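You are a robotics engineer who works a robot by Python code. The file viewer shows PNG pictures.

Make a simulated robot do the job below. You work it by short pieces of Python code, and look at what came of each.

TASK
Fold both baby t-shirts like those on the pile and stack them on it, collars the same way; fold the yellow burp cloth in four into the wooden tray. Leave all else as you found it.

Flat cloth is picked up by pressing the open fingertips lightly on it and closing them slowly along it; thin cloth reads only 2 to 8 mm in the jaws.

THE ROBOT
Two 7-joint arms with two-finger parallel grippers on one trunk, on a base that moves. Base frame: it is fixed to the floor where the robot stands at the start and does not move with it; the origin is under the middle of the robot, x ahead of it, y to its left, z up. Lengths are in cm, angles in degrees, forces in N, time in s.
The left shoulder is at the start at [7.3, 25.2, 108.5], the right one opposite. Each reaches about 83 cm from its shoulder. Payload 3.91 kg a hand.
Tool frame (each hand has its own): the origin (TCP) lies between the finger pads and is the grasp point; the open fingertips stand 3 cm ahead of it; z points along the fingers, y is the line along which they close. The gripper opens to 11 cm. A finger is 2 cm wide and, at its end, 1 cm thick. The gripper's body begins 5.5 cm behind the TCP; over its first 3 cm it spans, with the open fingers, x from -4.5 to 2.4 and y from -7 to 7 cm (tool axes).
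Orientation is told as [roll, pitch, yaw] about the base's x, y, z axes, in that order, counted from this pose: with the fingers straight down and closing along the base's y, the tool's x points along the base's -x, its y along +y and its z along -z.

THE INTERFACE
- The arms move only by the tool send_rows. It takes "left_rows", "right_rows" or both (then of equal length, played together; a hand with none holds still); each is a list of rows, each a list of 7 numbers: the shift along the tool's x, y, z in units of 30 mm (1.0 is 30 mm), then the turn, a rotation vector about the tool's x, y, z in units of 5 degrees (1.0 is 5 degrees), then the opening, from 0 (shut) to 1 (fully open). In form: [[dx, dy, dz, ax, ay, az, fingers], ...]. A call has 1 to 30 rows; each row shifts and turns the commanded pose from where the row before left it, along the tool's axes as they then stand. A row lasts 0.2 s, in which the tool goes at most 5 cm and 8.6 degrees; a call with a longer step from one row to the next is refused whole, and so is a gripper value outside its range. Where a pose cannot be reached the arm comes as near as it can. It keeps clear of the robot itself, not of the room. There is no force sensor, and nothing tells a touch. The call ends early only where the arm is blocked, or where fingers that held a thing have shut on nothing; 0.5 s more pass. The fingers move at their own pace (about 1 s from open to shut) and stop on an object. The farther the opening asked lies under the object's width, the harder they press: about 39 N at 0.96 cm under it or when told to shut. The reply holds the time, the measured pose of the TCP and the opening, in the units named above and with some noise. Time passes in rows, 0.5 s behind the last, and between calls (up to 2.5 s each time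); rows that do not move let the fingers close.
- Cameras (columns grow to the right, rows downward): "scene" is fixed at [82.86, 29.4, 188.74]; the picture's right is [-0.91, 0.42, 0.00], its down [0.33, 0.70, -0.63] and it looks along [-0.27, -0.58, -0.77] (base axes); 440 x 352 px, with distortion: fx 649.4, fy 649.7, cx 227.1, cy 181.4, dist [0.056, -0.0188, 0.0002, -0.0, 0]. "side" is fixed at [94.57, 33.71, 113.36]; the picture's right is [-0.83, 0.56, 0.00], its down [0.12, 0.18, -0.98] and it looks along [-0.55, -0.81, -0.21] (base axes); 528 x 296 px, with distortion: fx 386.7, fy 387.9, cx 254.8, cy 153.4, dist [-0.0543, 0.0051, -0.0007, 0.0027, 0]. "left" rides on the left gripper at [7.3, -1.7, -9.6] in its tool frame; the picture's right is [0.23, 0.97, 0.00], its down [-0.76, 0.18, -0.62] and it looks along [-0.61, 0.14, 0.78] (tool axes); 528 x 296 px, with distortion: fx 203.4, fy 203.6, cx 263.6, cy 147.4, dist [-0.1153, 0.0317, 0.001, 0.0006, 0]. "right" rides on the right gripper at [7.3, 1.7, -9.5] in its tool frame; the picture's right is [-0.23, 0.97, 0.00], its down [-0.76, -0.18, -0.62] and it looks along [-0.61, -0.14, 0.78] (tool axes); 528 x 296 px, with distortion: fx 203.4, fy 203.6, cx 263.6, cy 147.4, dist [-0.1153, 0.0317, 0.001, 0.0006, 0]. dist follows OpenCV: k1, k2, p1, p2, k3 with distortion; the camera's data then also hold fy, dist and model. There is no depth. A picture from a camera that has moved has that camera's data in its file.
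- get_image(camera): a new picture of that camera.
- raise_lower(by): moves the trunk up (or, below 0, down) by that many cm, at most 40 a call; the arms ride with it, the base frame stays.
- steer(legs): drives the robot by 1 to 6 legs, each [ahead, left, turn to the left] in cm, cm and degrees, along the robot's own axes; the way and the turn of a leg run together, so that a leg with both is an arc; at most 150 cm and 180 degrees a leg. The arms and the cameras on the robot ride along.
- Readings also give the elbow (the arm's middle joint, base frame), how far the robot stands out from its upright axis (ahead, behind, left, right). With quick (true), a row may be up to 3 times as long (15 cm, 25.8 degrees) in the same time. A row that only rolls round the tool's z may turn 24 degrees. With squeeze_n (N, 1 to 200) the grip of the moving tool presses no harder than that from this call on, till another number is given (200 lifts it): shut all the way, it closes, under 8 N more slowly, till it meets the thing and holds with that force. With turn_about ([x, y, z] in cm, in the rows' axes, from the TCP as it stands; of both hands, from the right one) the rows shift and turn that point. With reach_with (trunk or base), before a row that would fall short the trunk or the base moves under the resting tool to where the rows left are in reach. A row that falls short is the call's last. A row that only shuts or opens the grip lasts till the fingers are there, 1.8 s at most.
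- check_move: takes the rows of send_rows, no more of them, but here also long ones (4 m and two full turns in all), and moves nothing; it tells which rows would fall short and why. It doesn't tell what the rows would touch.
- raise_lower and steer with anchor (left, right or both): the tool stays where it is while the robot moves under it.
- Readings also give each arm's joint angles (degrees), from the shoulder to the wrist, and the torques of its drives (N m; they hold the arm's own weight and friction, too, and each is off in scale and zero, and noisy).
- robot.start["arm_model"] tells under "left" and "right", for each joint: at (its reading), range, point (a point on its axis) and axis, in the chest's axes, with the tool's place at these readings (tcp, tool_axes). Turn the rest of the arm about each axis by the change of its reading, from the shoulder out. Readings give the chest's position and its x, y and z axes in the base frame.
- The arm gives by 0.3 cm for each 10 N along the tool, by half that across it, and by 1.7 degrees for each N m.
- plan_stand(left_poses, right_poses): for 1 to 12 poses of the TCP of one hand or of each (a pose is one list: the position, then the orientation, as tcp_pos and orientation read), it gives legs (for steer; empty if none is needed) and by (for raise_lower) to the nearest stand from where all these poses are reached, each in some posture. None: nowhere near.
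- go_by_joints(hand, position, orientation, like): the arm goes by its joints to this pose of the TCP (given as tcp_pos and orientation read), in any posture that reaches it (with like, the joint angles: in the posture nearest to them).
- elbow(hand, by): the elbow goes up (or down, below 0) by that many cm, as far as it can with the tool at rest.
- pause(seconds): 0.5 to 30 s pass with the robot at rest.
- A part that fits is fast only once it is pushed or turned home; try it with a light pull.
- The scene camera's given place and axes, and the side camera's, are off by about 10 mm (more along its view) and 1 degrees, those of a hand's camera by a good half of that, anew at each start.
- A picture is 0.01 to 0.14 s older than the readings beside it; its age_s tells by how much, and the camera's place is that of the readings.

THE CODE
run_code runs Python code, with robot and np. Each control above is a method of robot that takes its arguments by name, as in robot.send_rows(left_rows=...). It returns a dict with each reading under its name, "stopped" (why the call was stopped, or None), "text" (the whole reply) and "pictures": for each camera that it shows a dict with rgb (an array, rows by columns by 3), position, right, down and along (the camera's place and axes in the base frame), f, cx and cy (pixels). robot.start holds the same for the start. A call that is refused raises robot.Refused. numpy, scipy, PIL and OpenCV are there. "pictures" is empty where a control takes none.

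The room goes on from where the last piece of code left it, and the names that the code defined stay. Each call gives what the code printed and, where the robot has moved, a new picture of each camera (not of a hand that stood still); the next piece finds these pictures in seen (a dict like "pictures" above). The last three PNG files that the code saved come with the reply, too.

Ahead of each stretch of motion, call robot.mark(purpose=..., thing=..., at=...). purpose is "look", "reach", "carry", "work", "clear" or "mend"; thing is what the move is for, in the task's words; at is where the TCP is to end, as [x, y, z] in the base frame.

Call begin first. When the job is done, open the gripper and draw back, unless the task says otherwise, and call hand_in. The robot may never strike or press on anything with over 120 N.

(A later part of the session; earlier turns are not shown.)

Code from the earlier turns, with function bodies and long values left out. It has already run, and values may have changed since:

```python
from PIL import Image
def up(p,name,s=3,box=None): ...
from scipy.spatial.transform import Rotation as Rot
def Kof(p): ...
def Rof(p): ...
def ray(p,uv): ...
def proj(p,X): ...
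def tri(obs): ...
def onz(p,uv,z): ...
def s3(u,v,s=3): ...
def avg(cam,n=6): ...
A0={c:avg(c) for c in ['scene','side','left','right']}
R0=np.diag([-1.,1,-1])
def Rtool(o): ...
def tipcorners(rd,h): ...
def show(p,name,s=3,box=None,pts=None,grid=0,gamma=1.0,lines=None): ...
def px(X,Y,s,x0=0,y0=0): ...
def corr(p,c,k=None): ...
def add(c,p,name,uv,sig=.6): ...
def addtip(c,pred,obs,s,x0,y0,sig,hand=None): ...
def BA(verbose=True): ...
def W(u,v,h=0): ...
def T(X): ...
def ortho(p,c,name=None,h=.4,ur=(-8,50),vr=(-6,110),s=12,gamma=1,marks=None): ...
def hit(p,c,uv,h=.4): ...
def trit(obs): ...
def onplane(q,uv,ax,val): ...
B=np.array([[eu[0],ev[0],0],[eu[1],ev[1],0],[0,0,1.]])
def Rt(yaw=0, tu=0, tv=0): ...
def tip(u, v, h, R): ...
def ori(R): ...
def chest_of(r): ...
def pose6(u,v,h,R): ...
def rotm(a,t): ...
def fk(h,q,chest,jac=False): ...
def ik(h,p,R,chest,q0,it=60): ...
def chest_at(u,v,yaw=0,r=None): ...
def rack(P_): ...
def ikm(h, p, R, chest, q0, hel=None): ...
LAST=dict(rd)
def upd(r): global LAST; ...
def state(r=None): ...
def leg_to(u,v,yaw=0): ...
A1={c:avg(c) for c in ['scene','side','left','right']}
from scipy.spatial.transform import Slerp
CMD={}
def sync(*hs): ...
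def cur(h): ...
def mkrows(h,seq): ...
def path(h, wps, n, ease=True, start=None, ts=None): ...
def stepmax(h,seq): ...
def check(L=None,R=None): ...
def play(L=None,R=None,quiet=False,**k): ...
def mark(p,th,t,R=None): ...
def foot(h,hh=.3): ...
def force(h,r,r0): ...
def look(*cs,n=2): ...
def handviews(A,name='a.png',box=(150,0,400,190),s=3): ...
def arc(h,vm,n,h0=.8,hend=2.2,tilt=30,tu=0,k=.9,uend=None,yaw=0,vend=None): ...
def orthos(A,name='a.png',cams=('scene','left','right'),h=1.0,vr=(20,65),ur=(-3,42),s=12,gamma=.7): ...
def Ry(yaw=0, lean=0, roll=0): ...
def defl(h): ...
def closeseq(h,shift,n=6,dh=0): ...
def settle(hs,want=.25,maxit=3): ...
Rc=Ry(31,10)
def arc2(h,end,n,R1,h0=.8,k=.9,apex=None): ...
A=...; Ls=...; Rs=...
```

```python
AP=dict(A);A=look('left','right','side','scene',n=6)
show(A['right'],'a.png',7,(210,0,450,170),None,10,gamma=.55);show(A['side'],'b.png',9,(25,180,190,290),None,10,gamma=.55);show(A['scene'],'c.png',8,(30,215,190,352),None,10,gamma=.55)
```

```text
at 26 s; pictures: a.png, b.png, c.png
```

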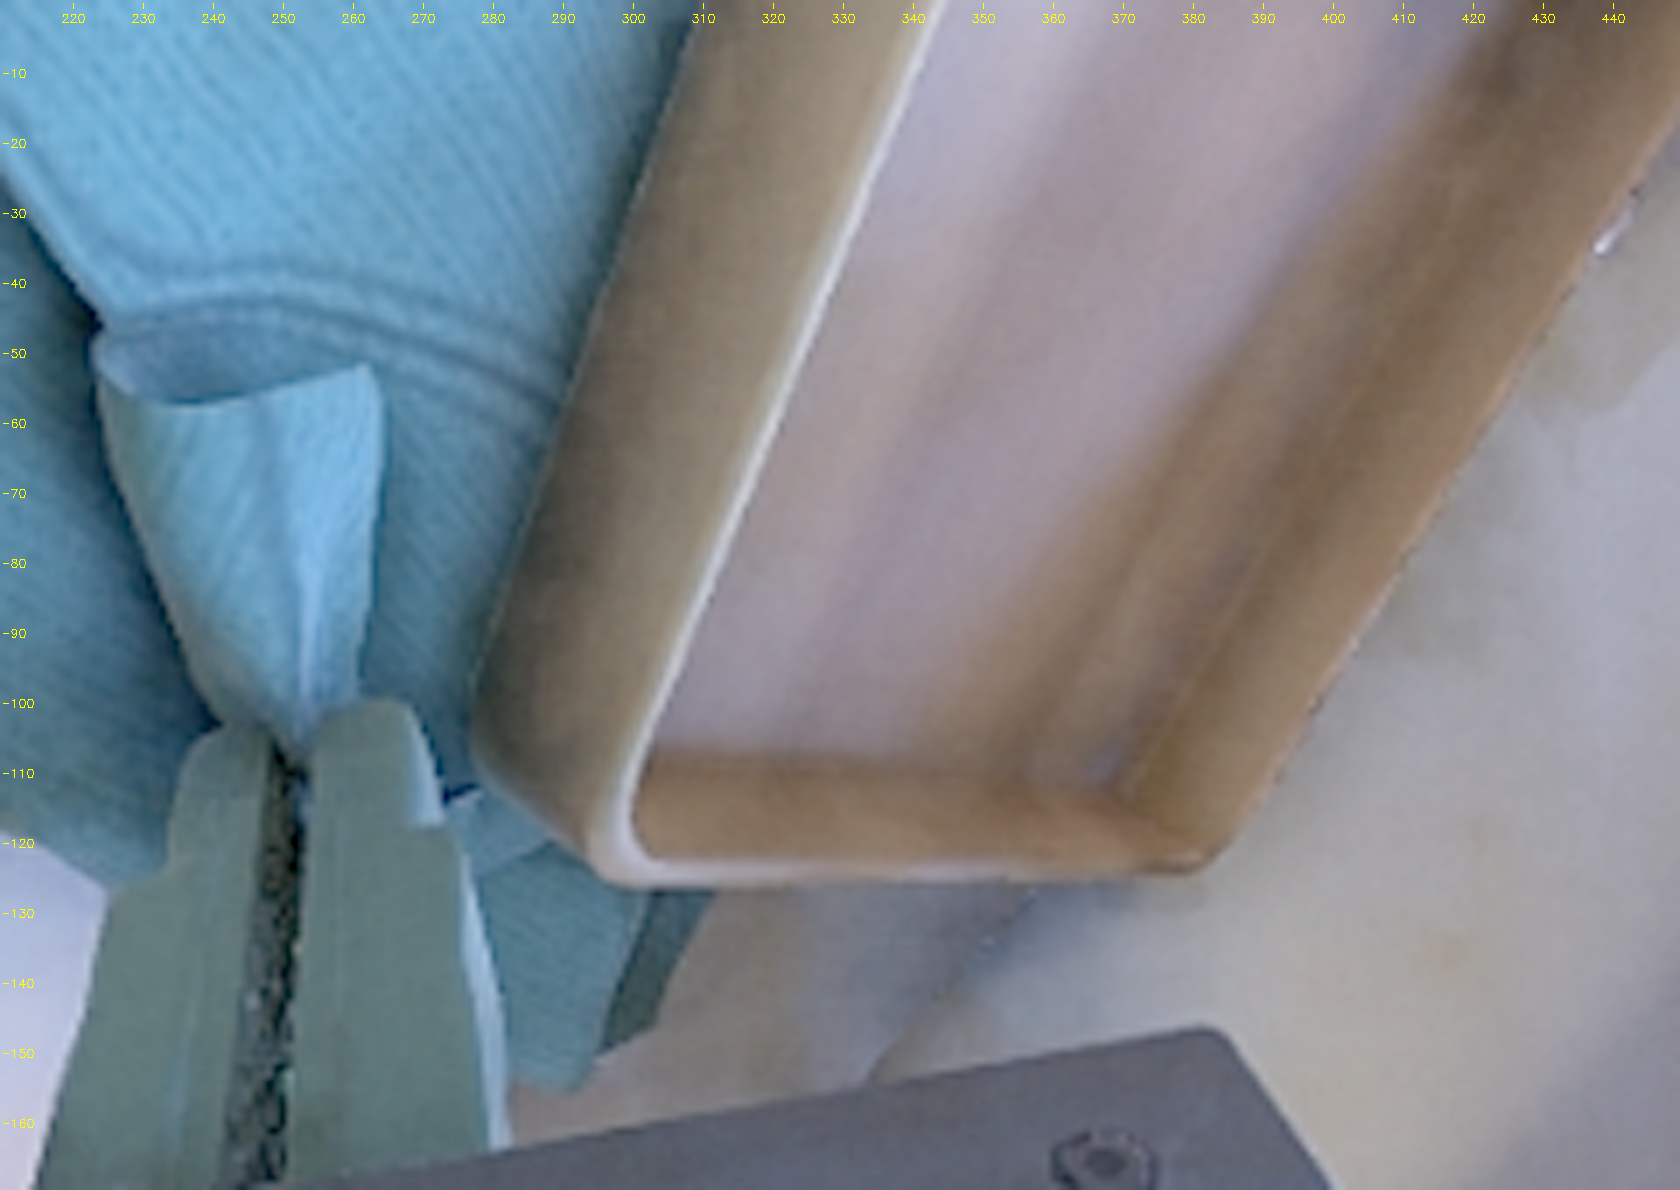

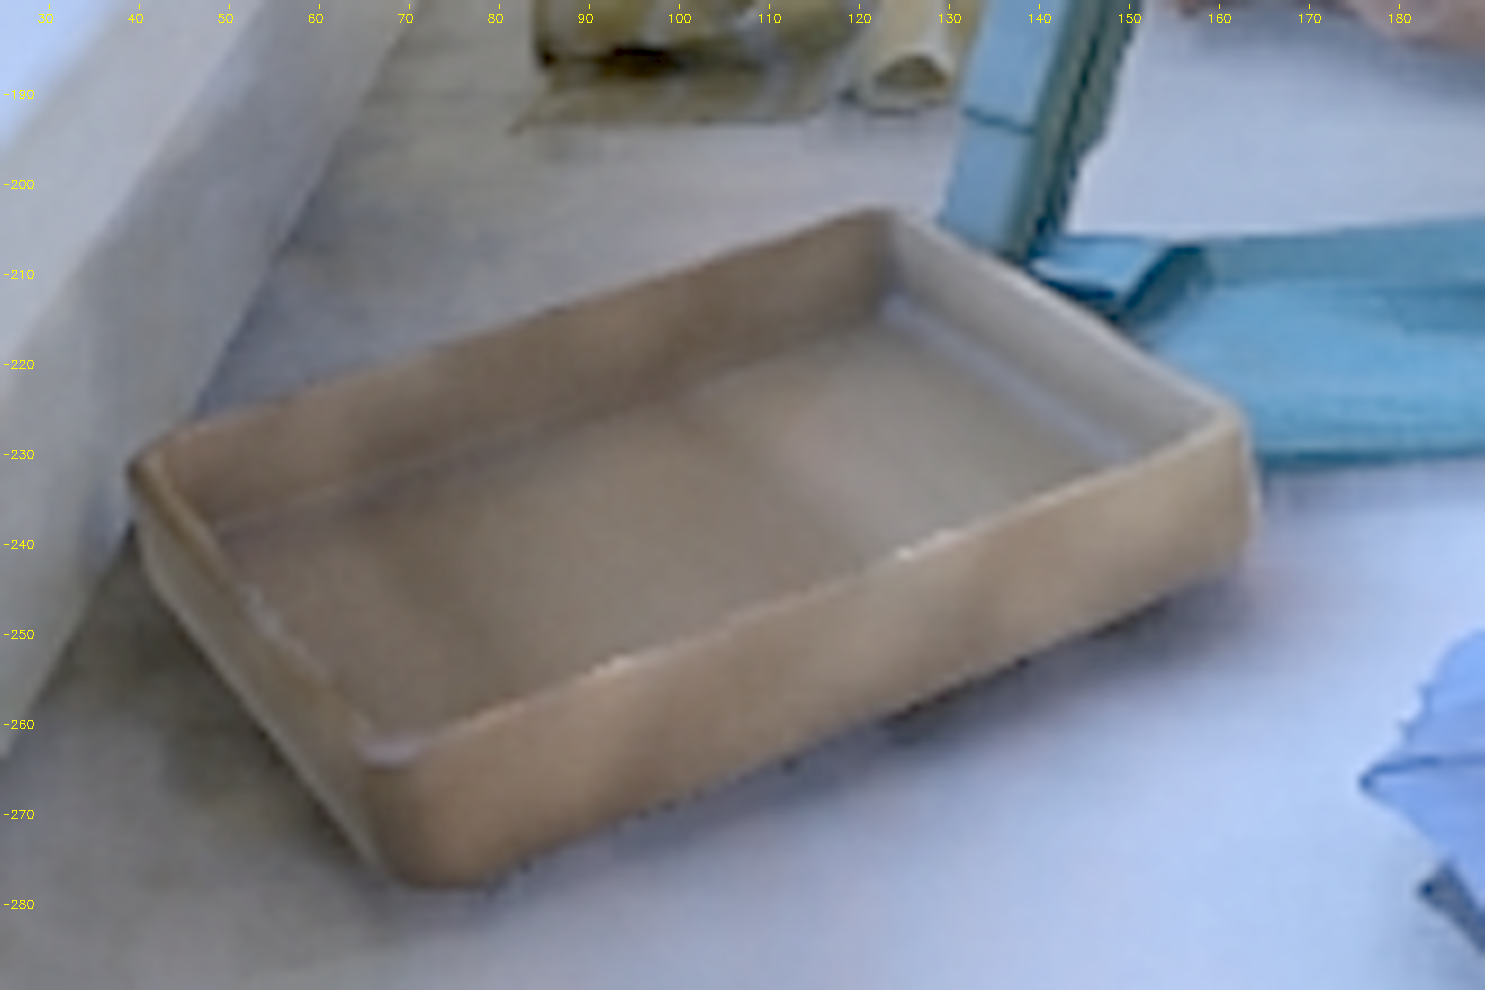

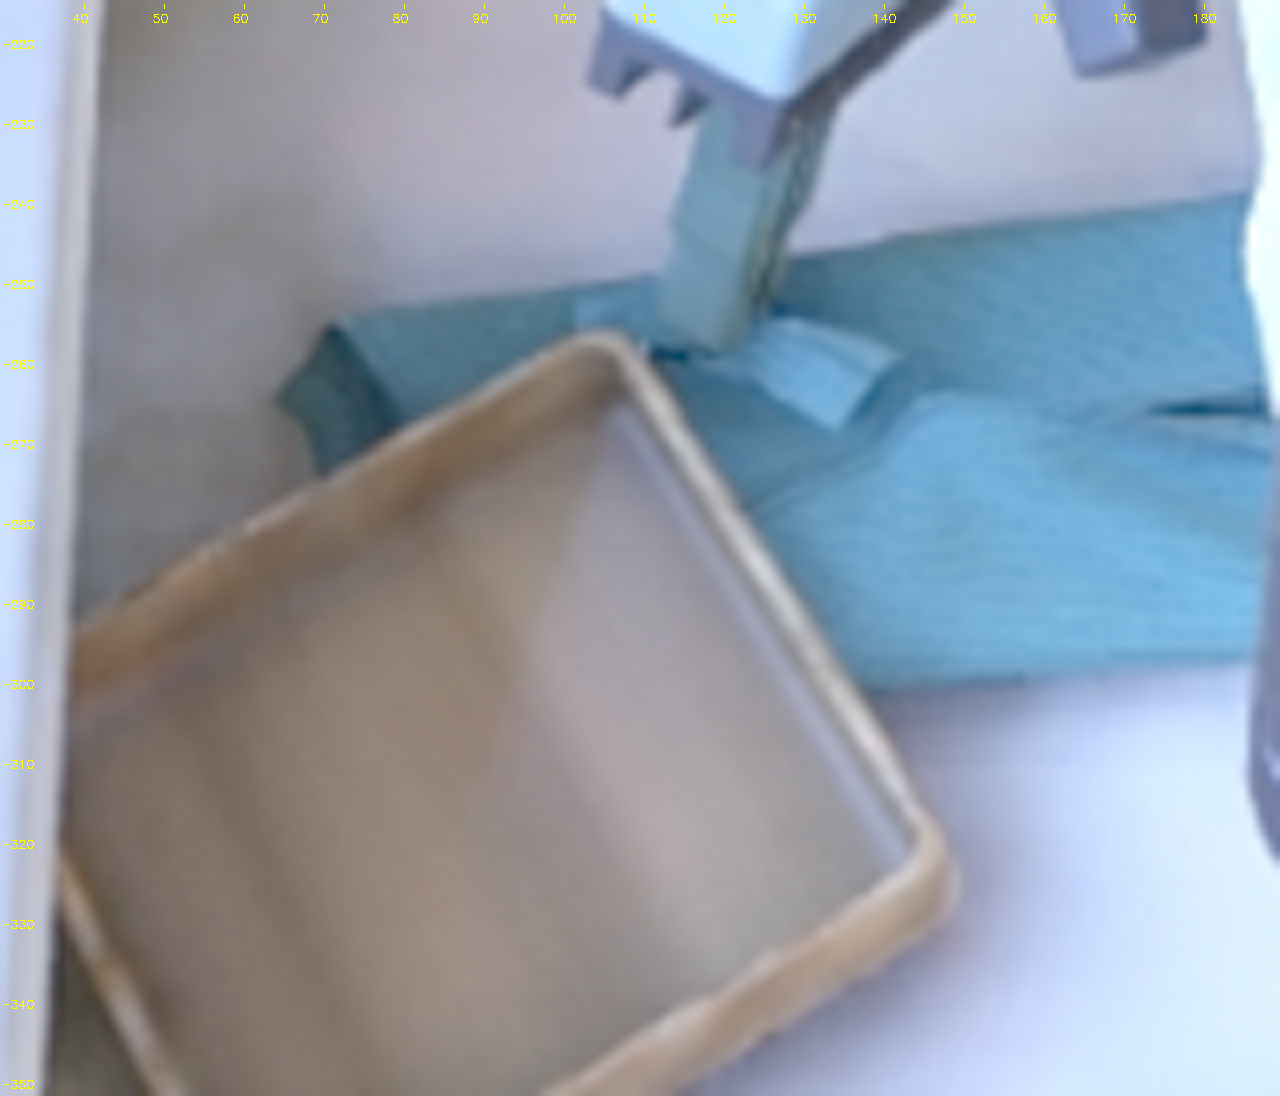

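```python
print('A',trit([(A['scene'],'scene',(104.5,257)),(A['side'],'side',(122,203.5)),(A['right'],'right',(298,123))]))
print('B',trit([(A['scene'],'scene',(147,320)),(A['side'],'side',(161.5,225))]))
print('D',trit([(A['right'],'right',(382,123)),(A['side'],'side',(40.5,231.5))]))
print('C',hit(A['side'],'side',(68,263),3.6))
print('Abottom',hit(A['right'],'right',(277,105),1.8))
print('orig',trit([(A0['side'],'side',px(648,598,5,0,145)),(AP0 if False else A1['right'],'right',px(1510,340,3))]) if False else '')
print('orig rim side',[hit(A0['side'],'side',px(*xy,5,0,145),3.6) for xy in[(648,598),(45,675),(655,750)]])
print('orig rim left',[hit(A1['left'],'left',px(*xy,3),3.6) for xy in[(1211,510),(1140,497)]])
print('orig left bottom', hit(A1['left'],'left',px(1198,487,3),.3))
ortho(A['scene'],'scene','a.png',h=4.5,vr=(30,65),ur=(15,46),s=22,gamma=.7)
```

```text
A (array([29.4, 38.3,  4.5]), [0.15, 0.07, 0.11])
B (array([22.3, 52.2,  4.8]), [0.09, 0.09])
D (array([43.4, 45. ,  2.9]), [0.07, 0.07])
C [36.3 60.   3.6]
Abottom [28.8 38.4  1.8]
orig 
orig rim side [array([27.6, 62.6,  3.6]), array([43.4, 62.9,  3.6]), array([27.3, 70.7,  3.6])]
orig rim left [array([27.1, 76.6,  3.6]), array([27.3, 70.7,  3.6])]
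orig left bottom [27.7 78.   0.3]
at 26 s; pictures: a.png
```

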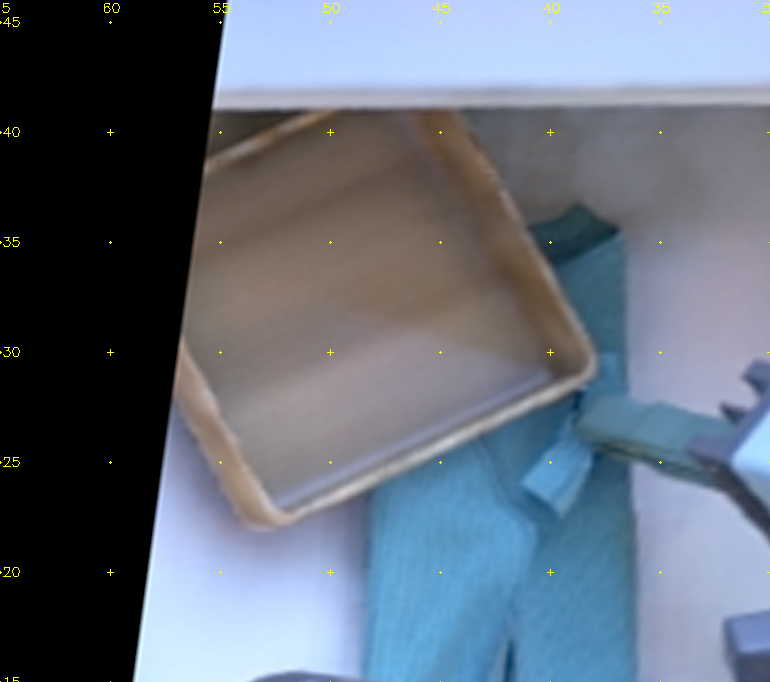

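```python
Rl=cur('left')[1];Rg=Ry(-63)
Ls=path('left',[((5.5,42.5,2.9),Rl,3.2),((5.8,41,5.2),Rt(tv=18),3.2),((15,46,9),Ry(-35),3.2),((23.7,49.3,7.2),Rg,3.2)],22,ts=[0,4,7,15,22])
if check(Ls):
    mark('mend','wooden tray',(23.7,49.3,3),Rg);r=play(Ls)
    A=look('left','right','side','scene');show(corr(A['left'],'left'),'a.png',4,(100,0,440,200),None,20,.6,foot('left',4.6));
```

```text
left 22 step (np.float64(2.3), np.float64(6.1))
check: every row is in reach
left tip [23.64 49.34  7.22] ori(table) [ -0.4  -0.1 -63. ] w 3.16 elb [11. 77. 29.] q [124, 17, -90, 87, -87, 90, -173]
right tip [26.4  36.94  3.07] ori(table) [ 25.2  -7.4 -34.1] w 0.31 elb [ 6.  2. 24.] q [113, 37, -88, 108, 69, -67, 107]
base [-29.3  45.1] 0.4 chest [26.4, -19.61, 109.47] t 31.2 stopped None rack 14
err {'left': [-0.05, 0.06, 0.02], 'right': [-0.0, 0.04, 0.07]}
at 31 s; pictures: scene, left, side, a.png
```

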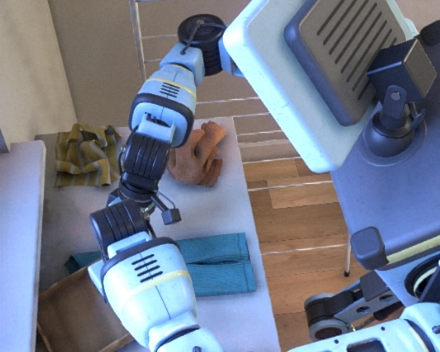

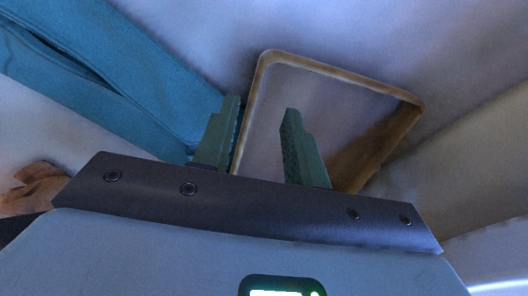

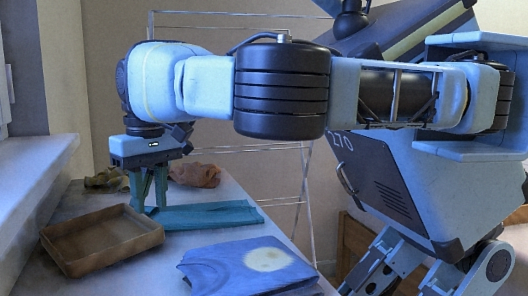

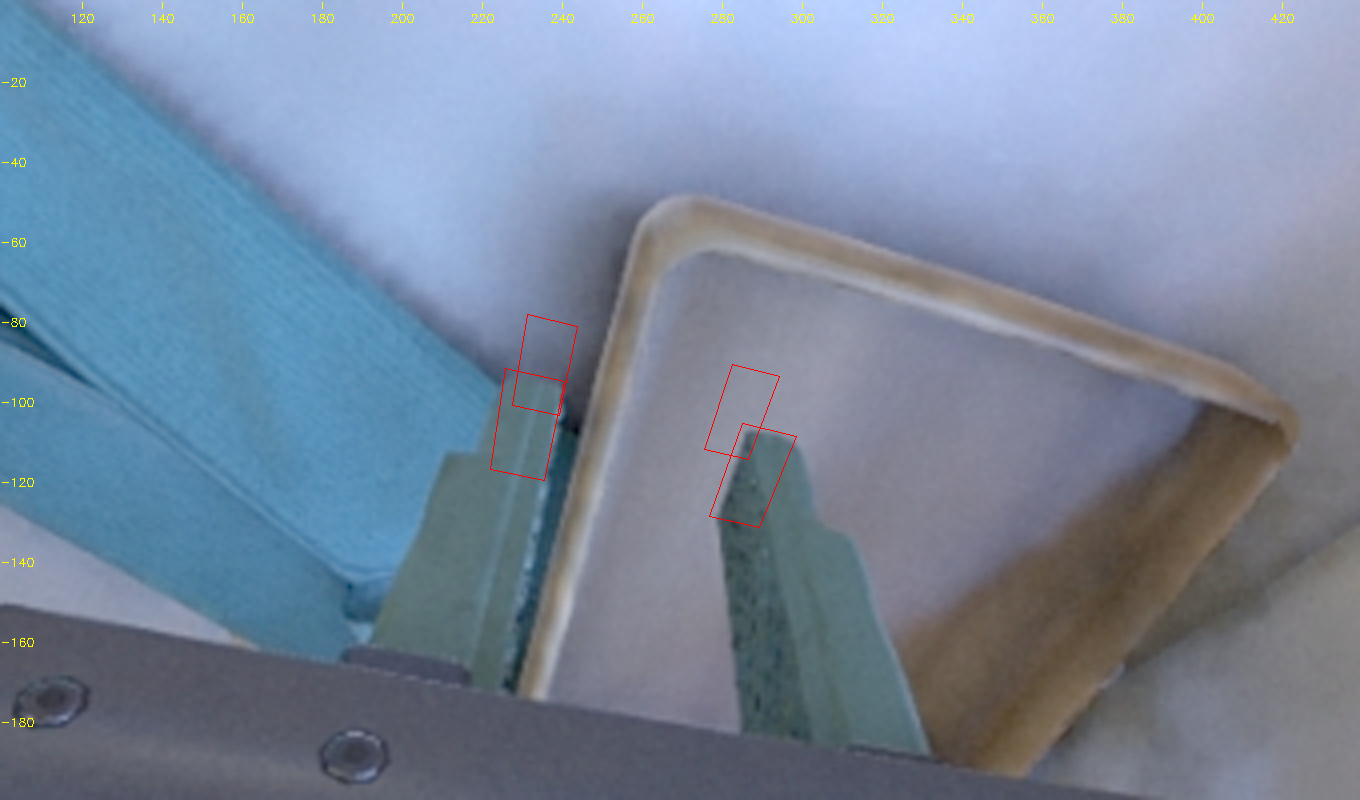

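```python
print([hit(A['left'],'left',uv,hh) for uv,hh in[((258,59),4.7),((240,135),4.65),((280,50),4.6),((330,66),4.1),((405,92),3.2)]])
print('B',trit([(A['left'],'left',(265,52)),(A['side'],'side',(161.5,225))]),'C',trit([(A['left'],'left',(420,101)),(A['side'],'side',(68,263))]))
print('green',trit([(A1['left'],'left',px(1268,490,3)),(A0['right'],'right',px(1270,765,8,400,110))]))
```

```text
[array([21.5, 51.5,  4.7]), array([24.7, 45.2,  4.7]), array([22.3, 53.1,  4.6]), array([26.1, 54.8,  4.1]), array([33.3, 58.1,  3.2])]
B (array([22. , 52.2,  4.7]), [0.41, 0.41]) C (array([36.3, 58.9,  2.8]), [0.39, 0.39])
green (array([14.3, 69.7, 12.3]), [5.18, 5.18])
at 31 s; pictures: none, as the robot has not moved
```

```python
Rg=Ry(25.5,-6.3)
Ls=path('left',[((24.7,54.1,6.6),Ry(20,-5),3.2),((24.6,54.1,2.85),Rg,3.2)],17,ts=[0,13,17])
if check(Ls):
    mark('mend','wooden tray',(24.6,54.1,2.85),Rg);r=play(Ls)
    if defl('left')<.2:
        r=play(closeseq('left',0,5));r0=dict(LAST)
        if LAST['left_grip_width']>.15:
            r=play(path('left',[((23.8,55.8,3.7),Rg,0)],6));print(force('left',LAST,r0),force('right',LAST,r0))
    A=look('left','right','side','scene');show(A['right'],'a.png',7,(210,0,450,170),None,10,gamma=.55);show(A['side'],'b.png',8,(25,180,210,290),None,10,gamma=.55)
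```

```text
left 17 step (np.float64(1.0), np.float64(8.0))
check: every row is in reach
left tip [24.55 54.14  2.88] ori(table) [ 0.   6.1 25.5] w 3.16 elb [10. 81. 26.] q [119, 23, -92, 86, -86, 88, -92]
right tip [26.41 36.93  3.07] ori(table) [ 25.2  -7.4 -34.1] w 0.31 elb [ 6.  2. 24.] q [113, 37, -88, 108, 69, -67, 107]
base [-29.3  45.1] 0.4 chest [26.4, -19.61, 109.47] t 35.0 stopped None rack 14
err {'left': [-0.06, 0.04, 0.03], 'right': [0.01, 0.03, 0.07]}
left tip [24.56 54.08  2.87] ori(table) [-0.1  6.1 25.5] w 0.42 elb [10. 81. 26.] q [119, 23, -91, 86, -86, 88, -93]
right tip [26.4  36.96  3.06] ori(table) [ 25.2  -7.3 -34.1] w 0.31 elb [ 6.  2. 24.] q [113, 37, -88, 108, 69, -67, 107]
base [-29.3  45.1] 0.4 chest [26.4, -19.62, 109.47] t 37.4 stopped None rack 14
err {'left': [-0.06, -0.02, 0.02], 'right': [0.0, 0.05, 0.06]}
left tip [23.74 55.62  3.68] ori(table) [-0.3  6.3 25.2] w 0.42 elb [ 9. 83. 26.] q [120, 26, -91, 89, -85, 88, -92]
right tip [26.3 37.3  3.1] ori(table) [ 25.7  -7.  -34. ] w 0.34 elb [ 6.  3. 24.] q [113, 37, -88, 108, 69, -66, 107]
base [-29.3  45.1] 0.4 chest [26.41, -19.62, 109.47] t 39.1 stopped None rack 14
err {'left': [-0.07, -0.17, -0.02], 'right': [-0.1, 0.37, 0.09]}
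[ 0.1 -5.7 -0.2] [-2.7  6.1  1.8]
at 39 s; pictures: scene, right, left, side, a.png, b.png
```

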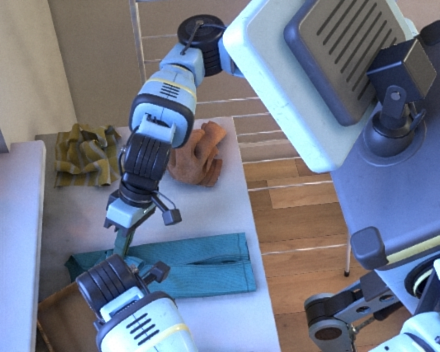

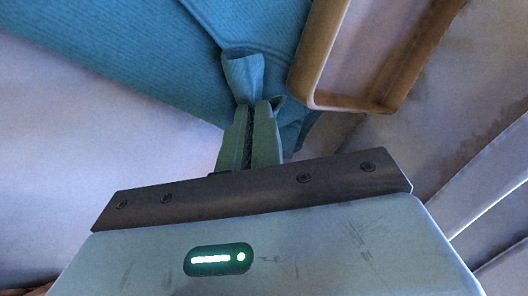

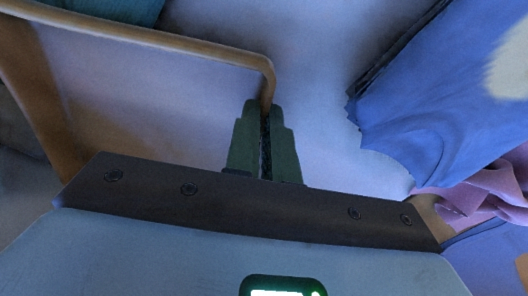

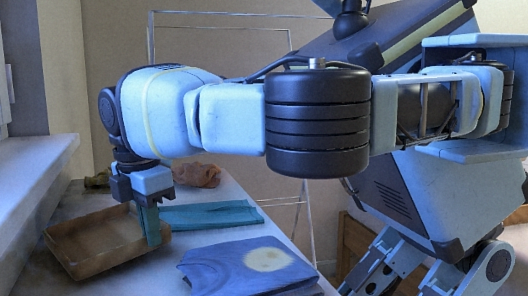

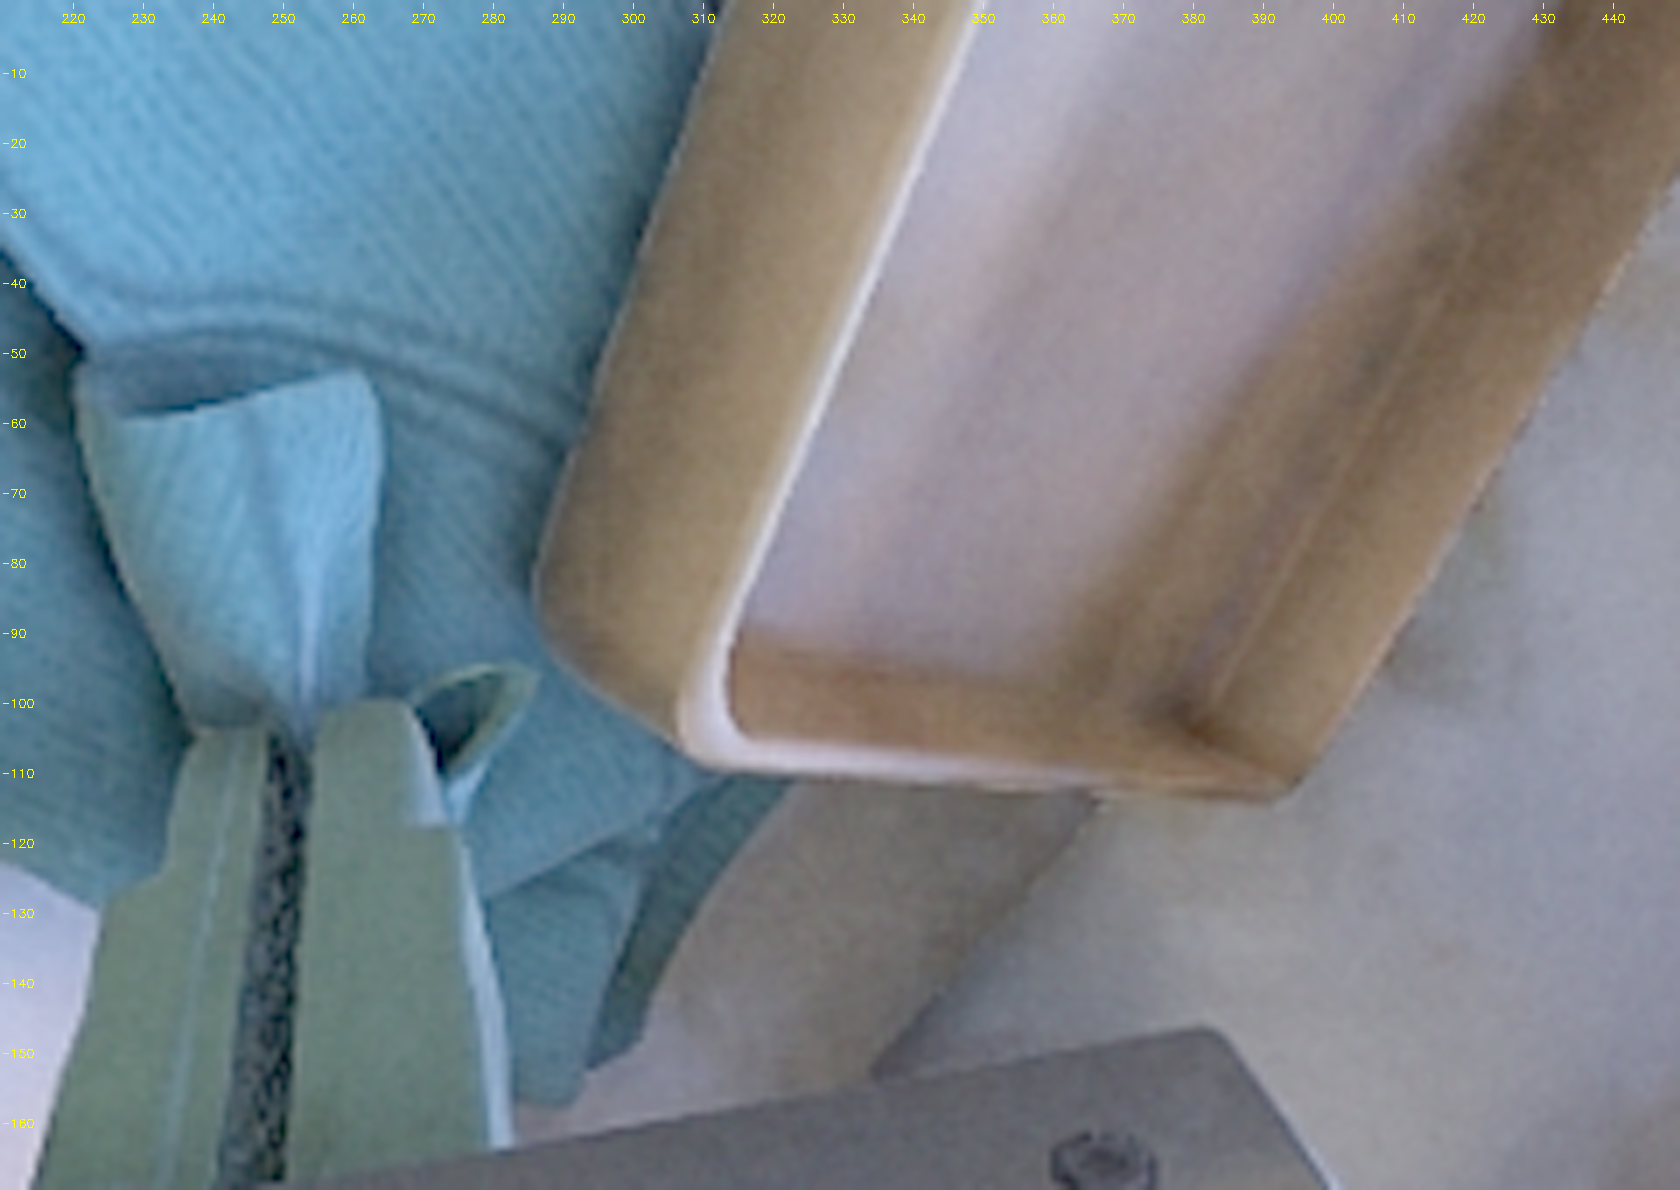

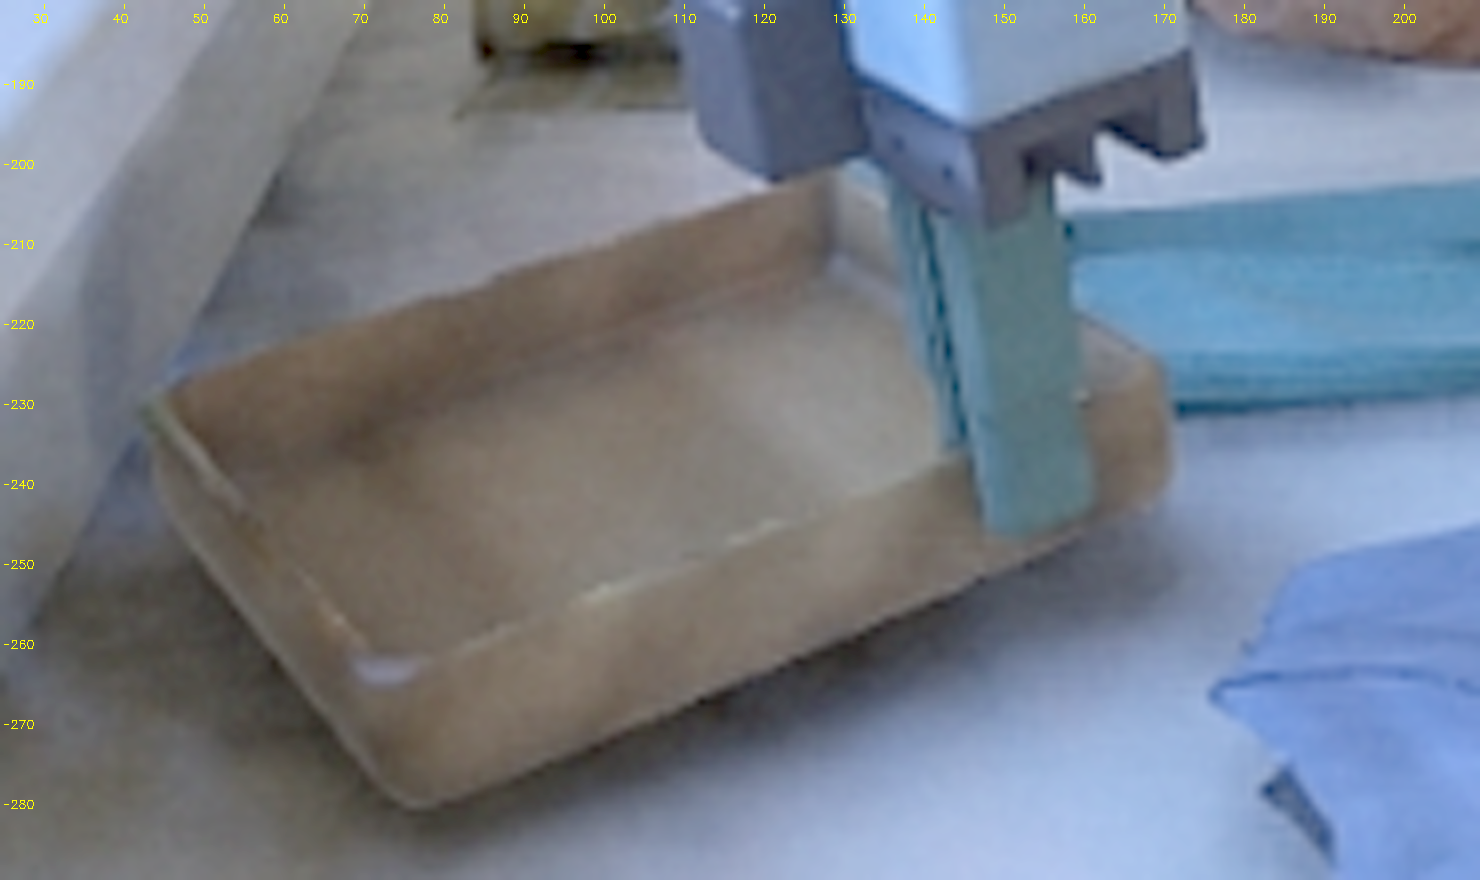

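```python
for hh in(2,2.5,3,3.5,4): print(hh,hit(A['right'],'right',(285.5,97),hh),hit(A['right'],'right',(286,86),hh))
print('A rim',trit([(A['right'],'right',(311,106)),(A['side'],'side',(128,201))]))
show(A['right'],'a.png',16,(250,70,330,135),None,5,gamma=.55);
```

```text
2 [28.8 39.8  2. ] [28.1 40.5  2. ]
2.5 [28.3 39.8  2.5] [27.6 40.5  2.5]
3 [27.9 39.8  3. ] [27.2 40.4  3. ]
3.5 [27.5 39.7  3.5] [26.8 40.4  3.5]
4 [27.  39.7  4. ] [26.4 40.3  4. ]
A rim (array([28.1, 40.4,  5.6]), [0.02, 0.02])
at 39 s; pictures: a.png
```

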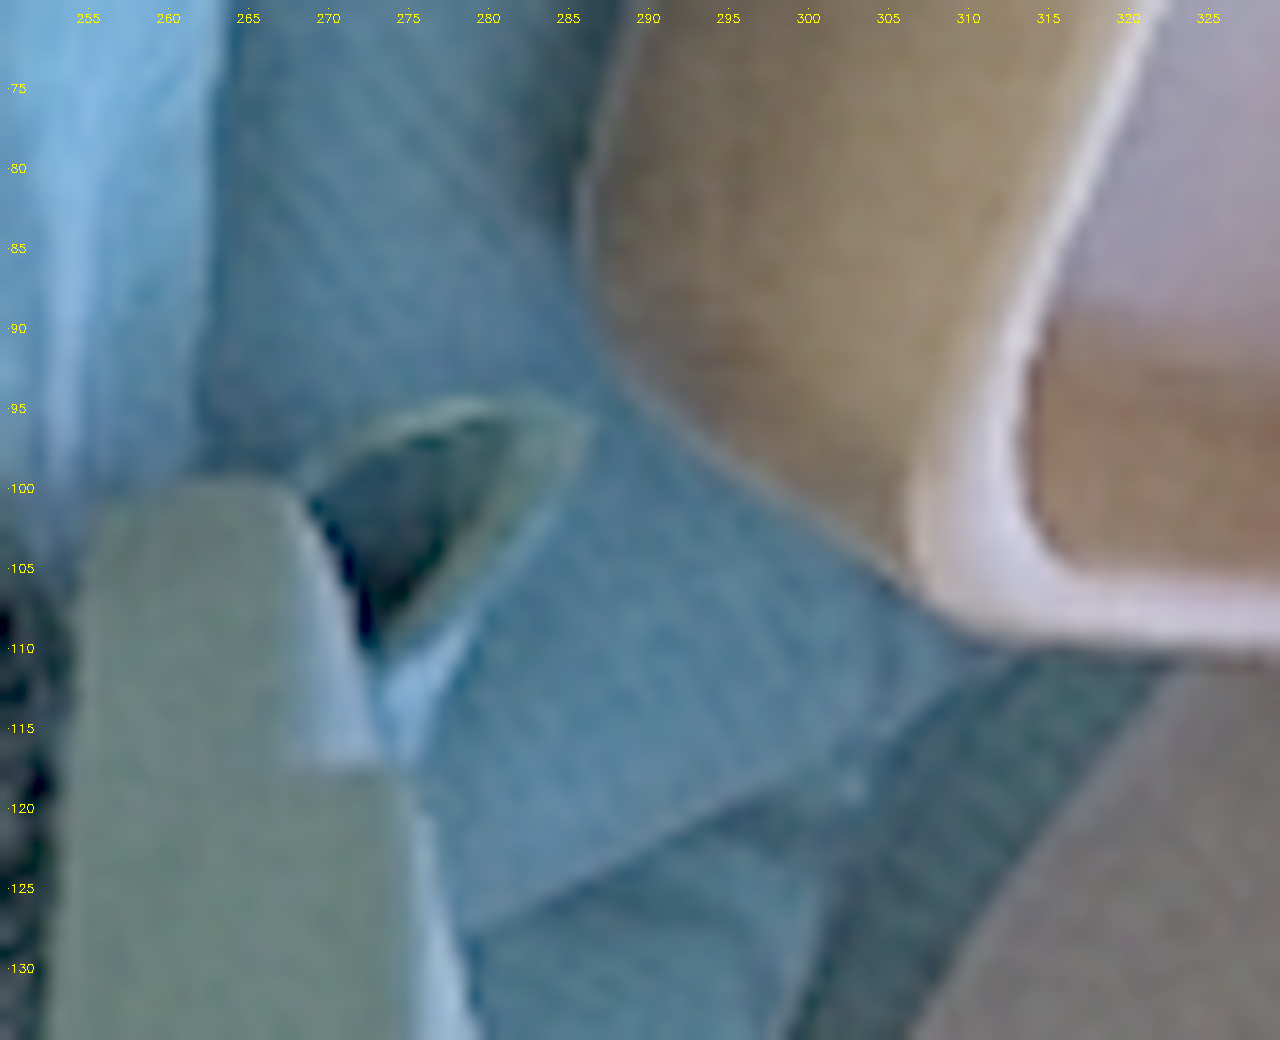

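```python
tL,RL_,_=cur('left');piv=np.array([28.0,39.8,2.9]);off=RL_.T@B@(tL-piv)
def traypose(pv,R): return (np.array(pv)+B.T@R@off,R,0)
R2=Ry(6,0);sl=Slerp([0,1],Rot.from_matrix([RL_,R2]))
Ls=[traypose(piv+(np.array([27.5,39.9,3.3])-piv)*s,sl(s).as_matrix()) for s in np.arange(1,9)/8]
mark('mend','wooden tray',Ls[-1][0],R2)
def tension():
    e=B.T@(np.array(LAST['right_tcp_pos'])-CMD['right'][0]);return round(float(e[1]),2),force('right',LAST,r0),LAST['right_grip_width'],LAST['left_grip_width']
if check(Ls):
    play(Ls,quiet=True);print(tension())
    for i in range(4):
        e,F,wr,wl=tension()
        if np.linalg.norm(F)>17 or wr<.12 or LAST['stopped']: break
        if i>0 and e<.12: break
        play(path('left',[(cur('left')[0]+[0,.5,0],R2,0)],2),quiet=True);print(tension())
    state()
    A=look('left','right','side','scene');show(A['right'],'a.png',7,(210,0,450,170),None,10,gamma=.55)
```

```text
left 8 step (np.float64(0.6), np.float64(2.6))
check: every row is in reach
(0.46, array([-3.3,  9.7,  1.6]), 0.34, 0.43)
(0.57, array([-5.4, 10.1,  3.6]), 0.35, 0.43)
(0.68, array([-5.1, 14.1,  3.6]), 0.36, 0.43)
(0.05, array([-0.8, -2.6,  0.3]), 0.29, 0.42)
left tip [28.77 57.93  4.44] ori(table) [0.2 0.1 6. ] w 0.42 elb [ 9. 82. 27.] q [121, 25, -91, 82, -90, 89, -118]
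right tip [26.41 36.95  3.01] ori(table) [ 25.2  -7.4 -34.5] w 0.29 elb [ 6.  2. 24.] q [113, 37, -88, 108, 69, -67, 107]
base [-29.3  45.1] 0.4 chest [26.41, -19.62, 109.47] t 43.6 stopped None rack 14
at 44 s; pictures: scene, right, left, side, a.png
```

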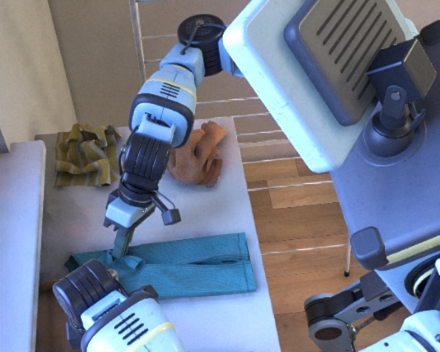

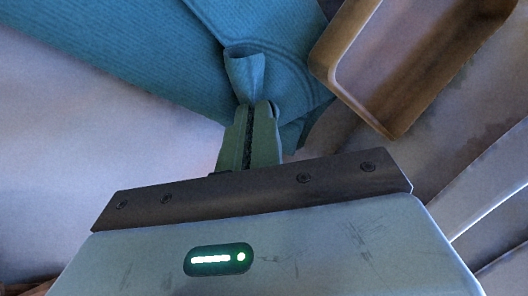

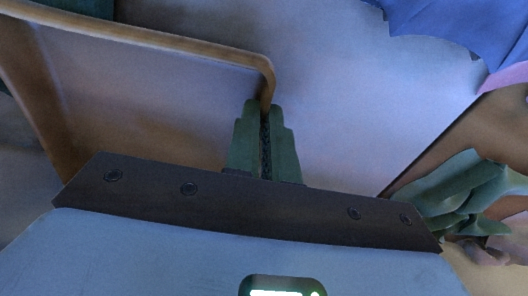

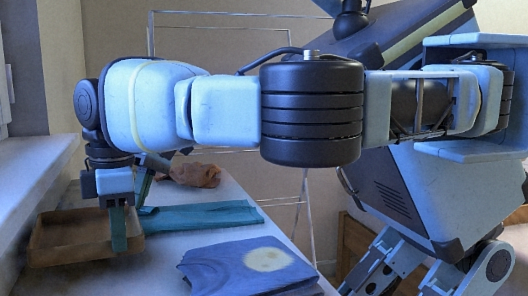

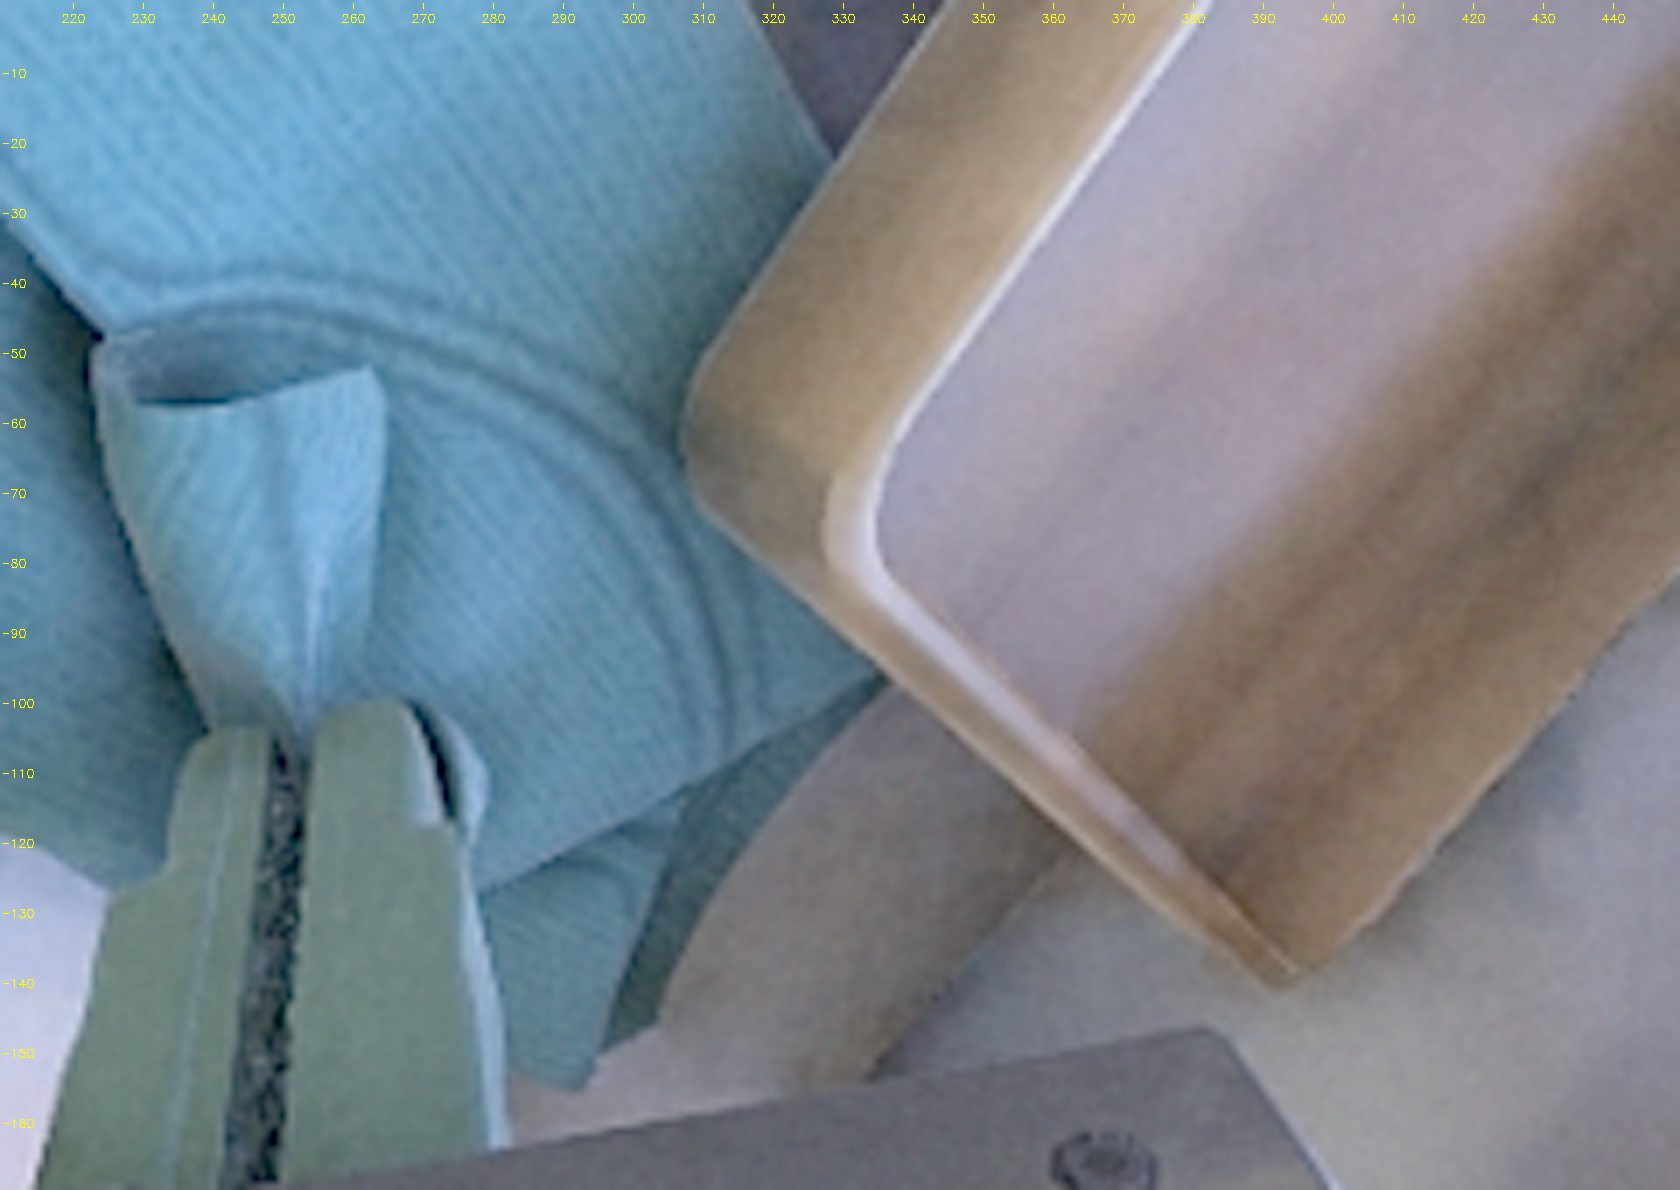

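```python
ortho(A['left'],'left','a.png',h=.3,vr=(55,100),ur=(10,46),s=20,gamma=.7)
print([hit(A['left'],'left',uv,5.8) for uv in[(100,27),(200,44),(255,55),(273,90)]])
print('green top',trit([(A['left'],'left',(470,148)),(A1['left'],'left',px(1268,490,3))]))
```

```text
[array([26. , 48. ,  5.8]), array([25.2, 53.3,  5.8]), array([24.8, 56.2,  5.8]), array([26.3, 57.9,  5.8])]
green top (array([26.4, 83.5,  0.3]), [0.22, 0.22])
at 44 s; pictures: a.png
```

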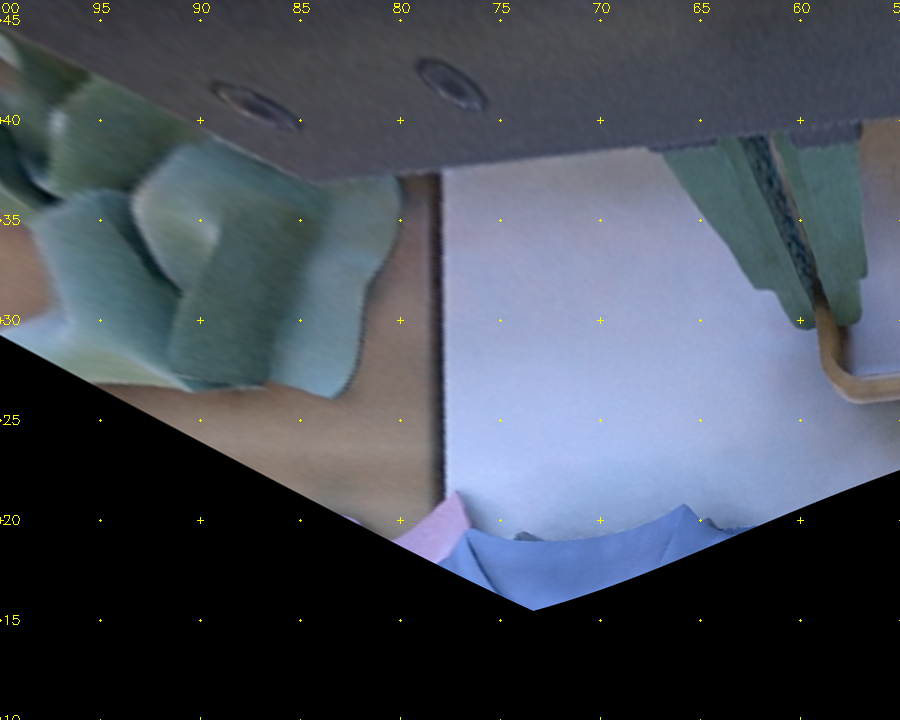

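```python
Rf=Ry(-1.5,0)
Ls=path('left',[((30.5,68,4.6),Ry(1),0),((31.3,77,3.0),Rf,0),((31.3,77.1,1.9),Rf,0)],14,ts=[0,5,11,14])
Rr1=cur('right')[1]
Rs=path('right',[((26.1,36.3,3.5),Rr1,3.2),((25.5,34.5,5),Ry(-25,8,22),3.2),((24,29,9),Ry(-10,8,5),3.2)],14,ts=[0,5,9,14])
if check(Ls,Rs):
    mark('mend','wooden tray',(31.3,77.1,1.7),Rf);play(Ls,Rs)
    for i in range(3):
        if defl('left')>.1: break
        play(path('left',[(cur('left')[0]-[0,0,.25],Rf,0)],1),quiet=True);print(cur('left')[0],defl('left'))
```

```text
left 14 step (np.float64(2.5), np.float64(1.2))
right 14 step (np.float64(1.4), np.float64(5.2))
check: every row is in reach
left tip [31.34 77.1   1.88] ori(table) [ 0.1  0.1 -1.4] w 0.42 elb [ 4. 91. 26.] q [119, 43, -93, 76, -90, 86, -148]
right tip [23.96 29.09  9.03] ori(table) [  5.2  -7.8 -10.6] w 3.22 elb [ 6.  1. 29.] q [124, 40, -89, 106, 87, -86, 76]
base [-29.3  45.1] 0.4 chest [26.39, -19.64, 109.62] t 46.9 stopped None rack 10
err {'left': [0.04, -0.0, -0.02], 'right': [-0.04, 0.08, 0.03]}
[31.3  77.1   1.65] 0.21
at 47 s; pictures: scene, right, left, side
```

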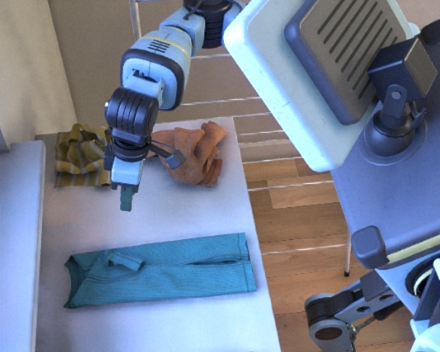

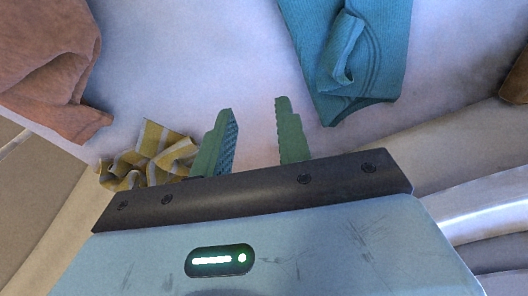

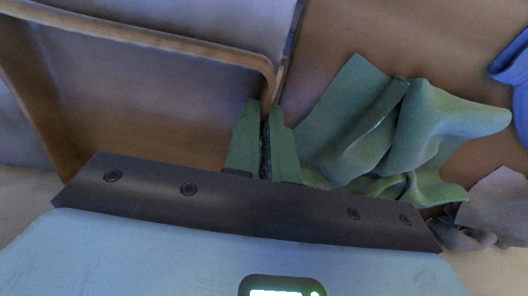

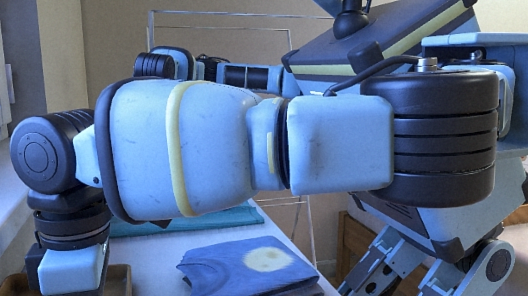

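```python
A=look('left','right','side','scene',n=5)
orthos(A,'a.png',('scene','right'),h=.8,vr=(25,55),ur=(-2,41),s=24)
show(A['right'],'b.png',8,(270,0,430,135),None,10,gamma=.6)
a=show(A0['side'],None,5,(0,250,170,296),gamma=.7);b=show(A['side'],None,5,(0,250,170,296),gamma=.7);Image.fromarray(np.vstack([a,b])).save('c.png')
```

```text
at 47 s; pictures: a.png, b.png, c.png
```

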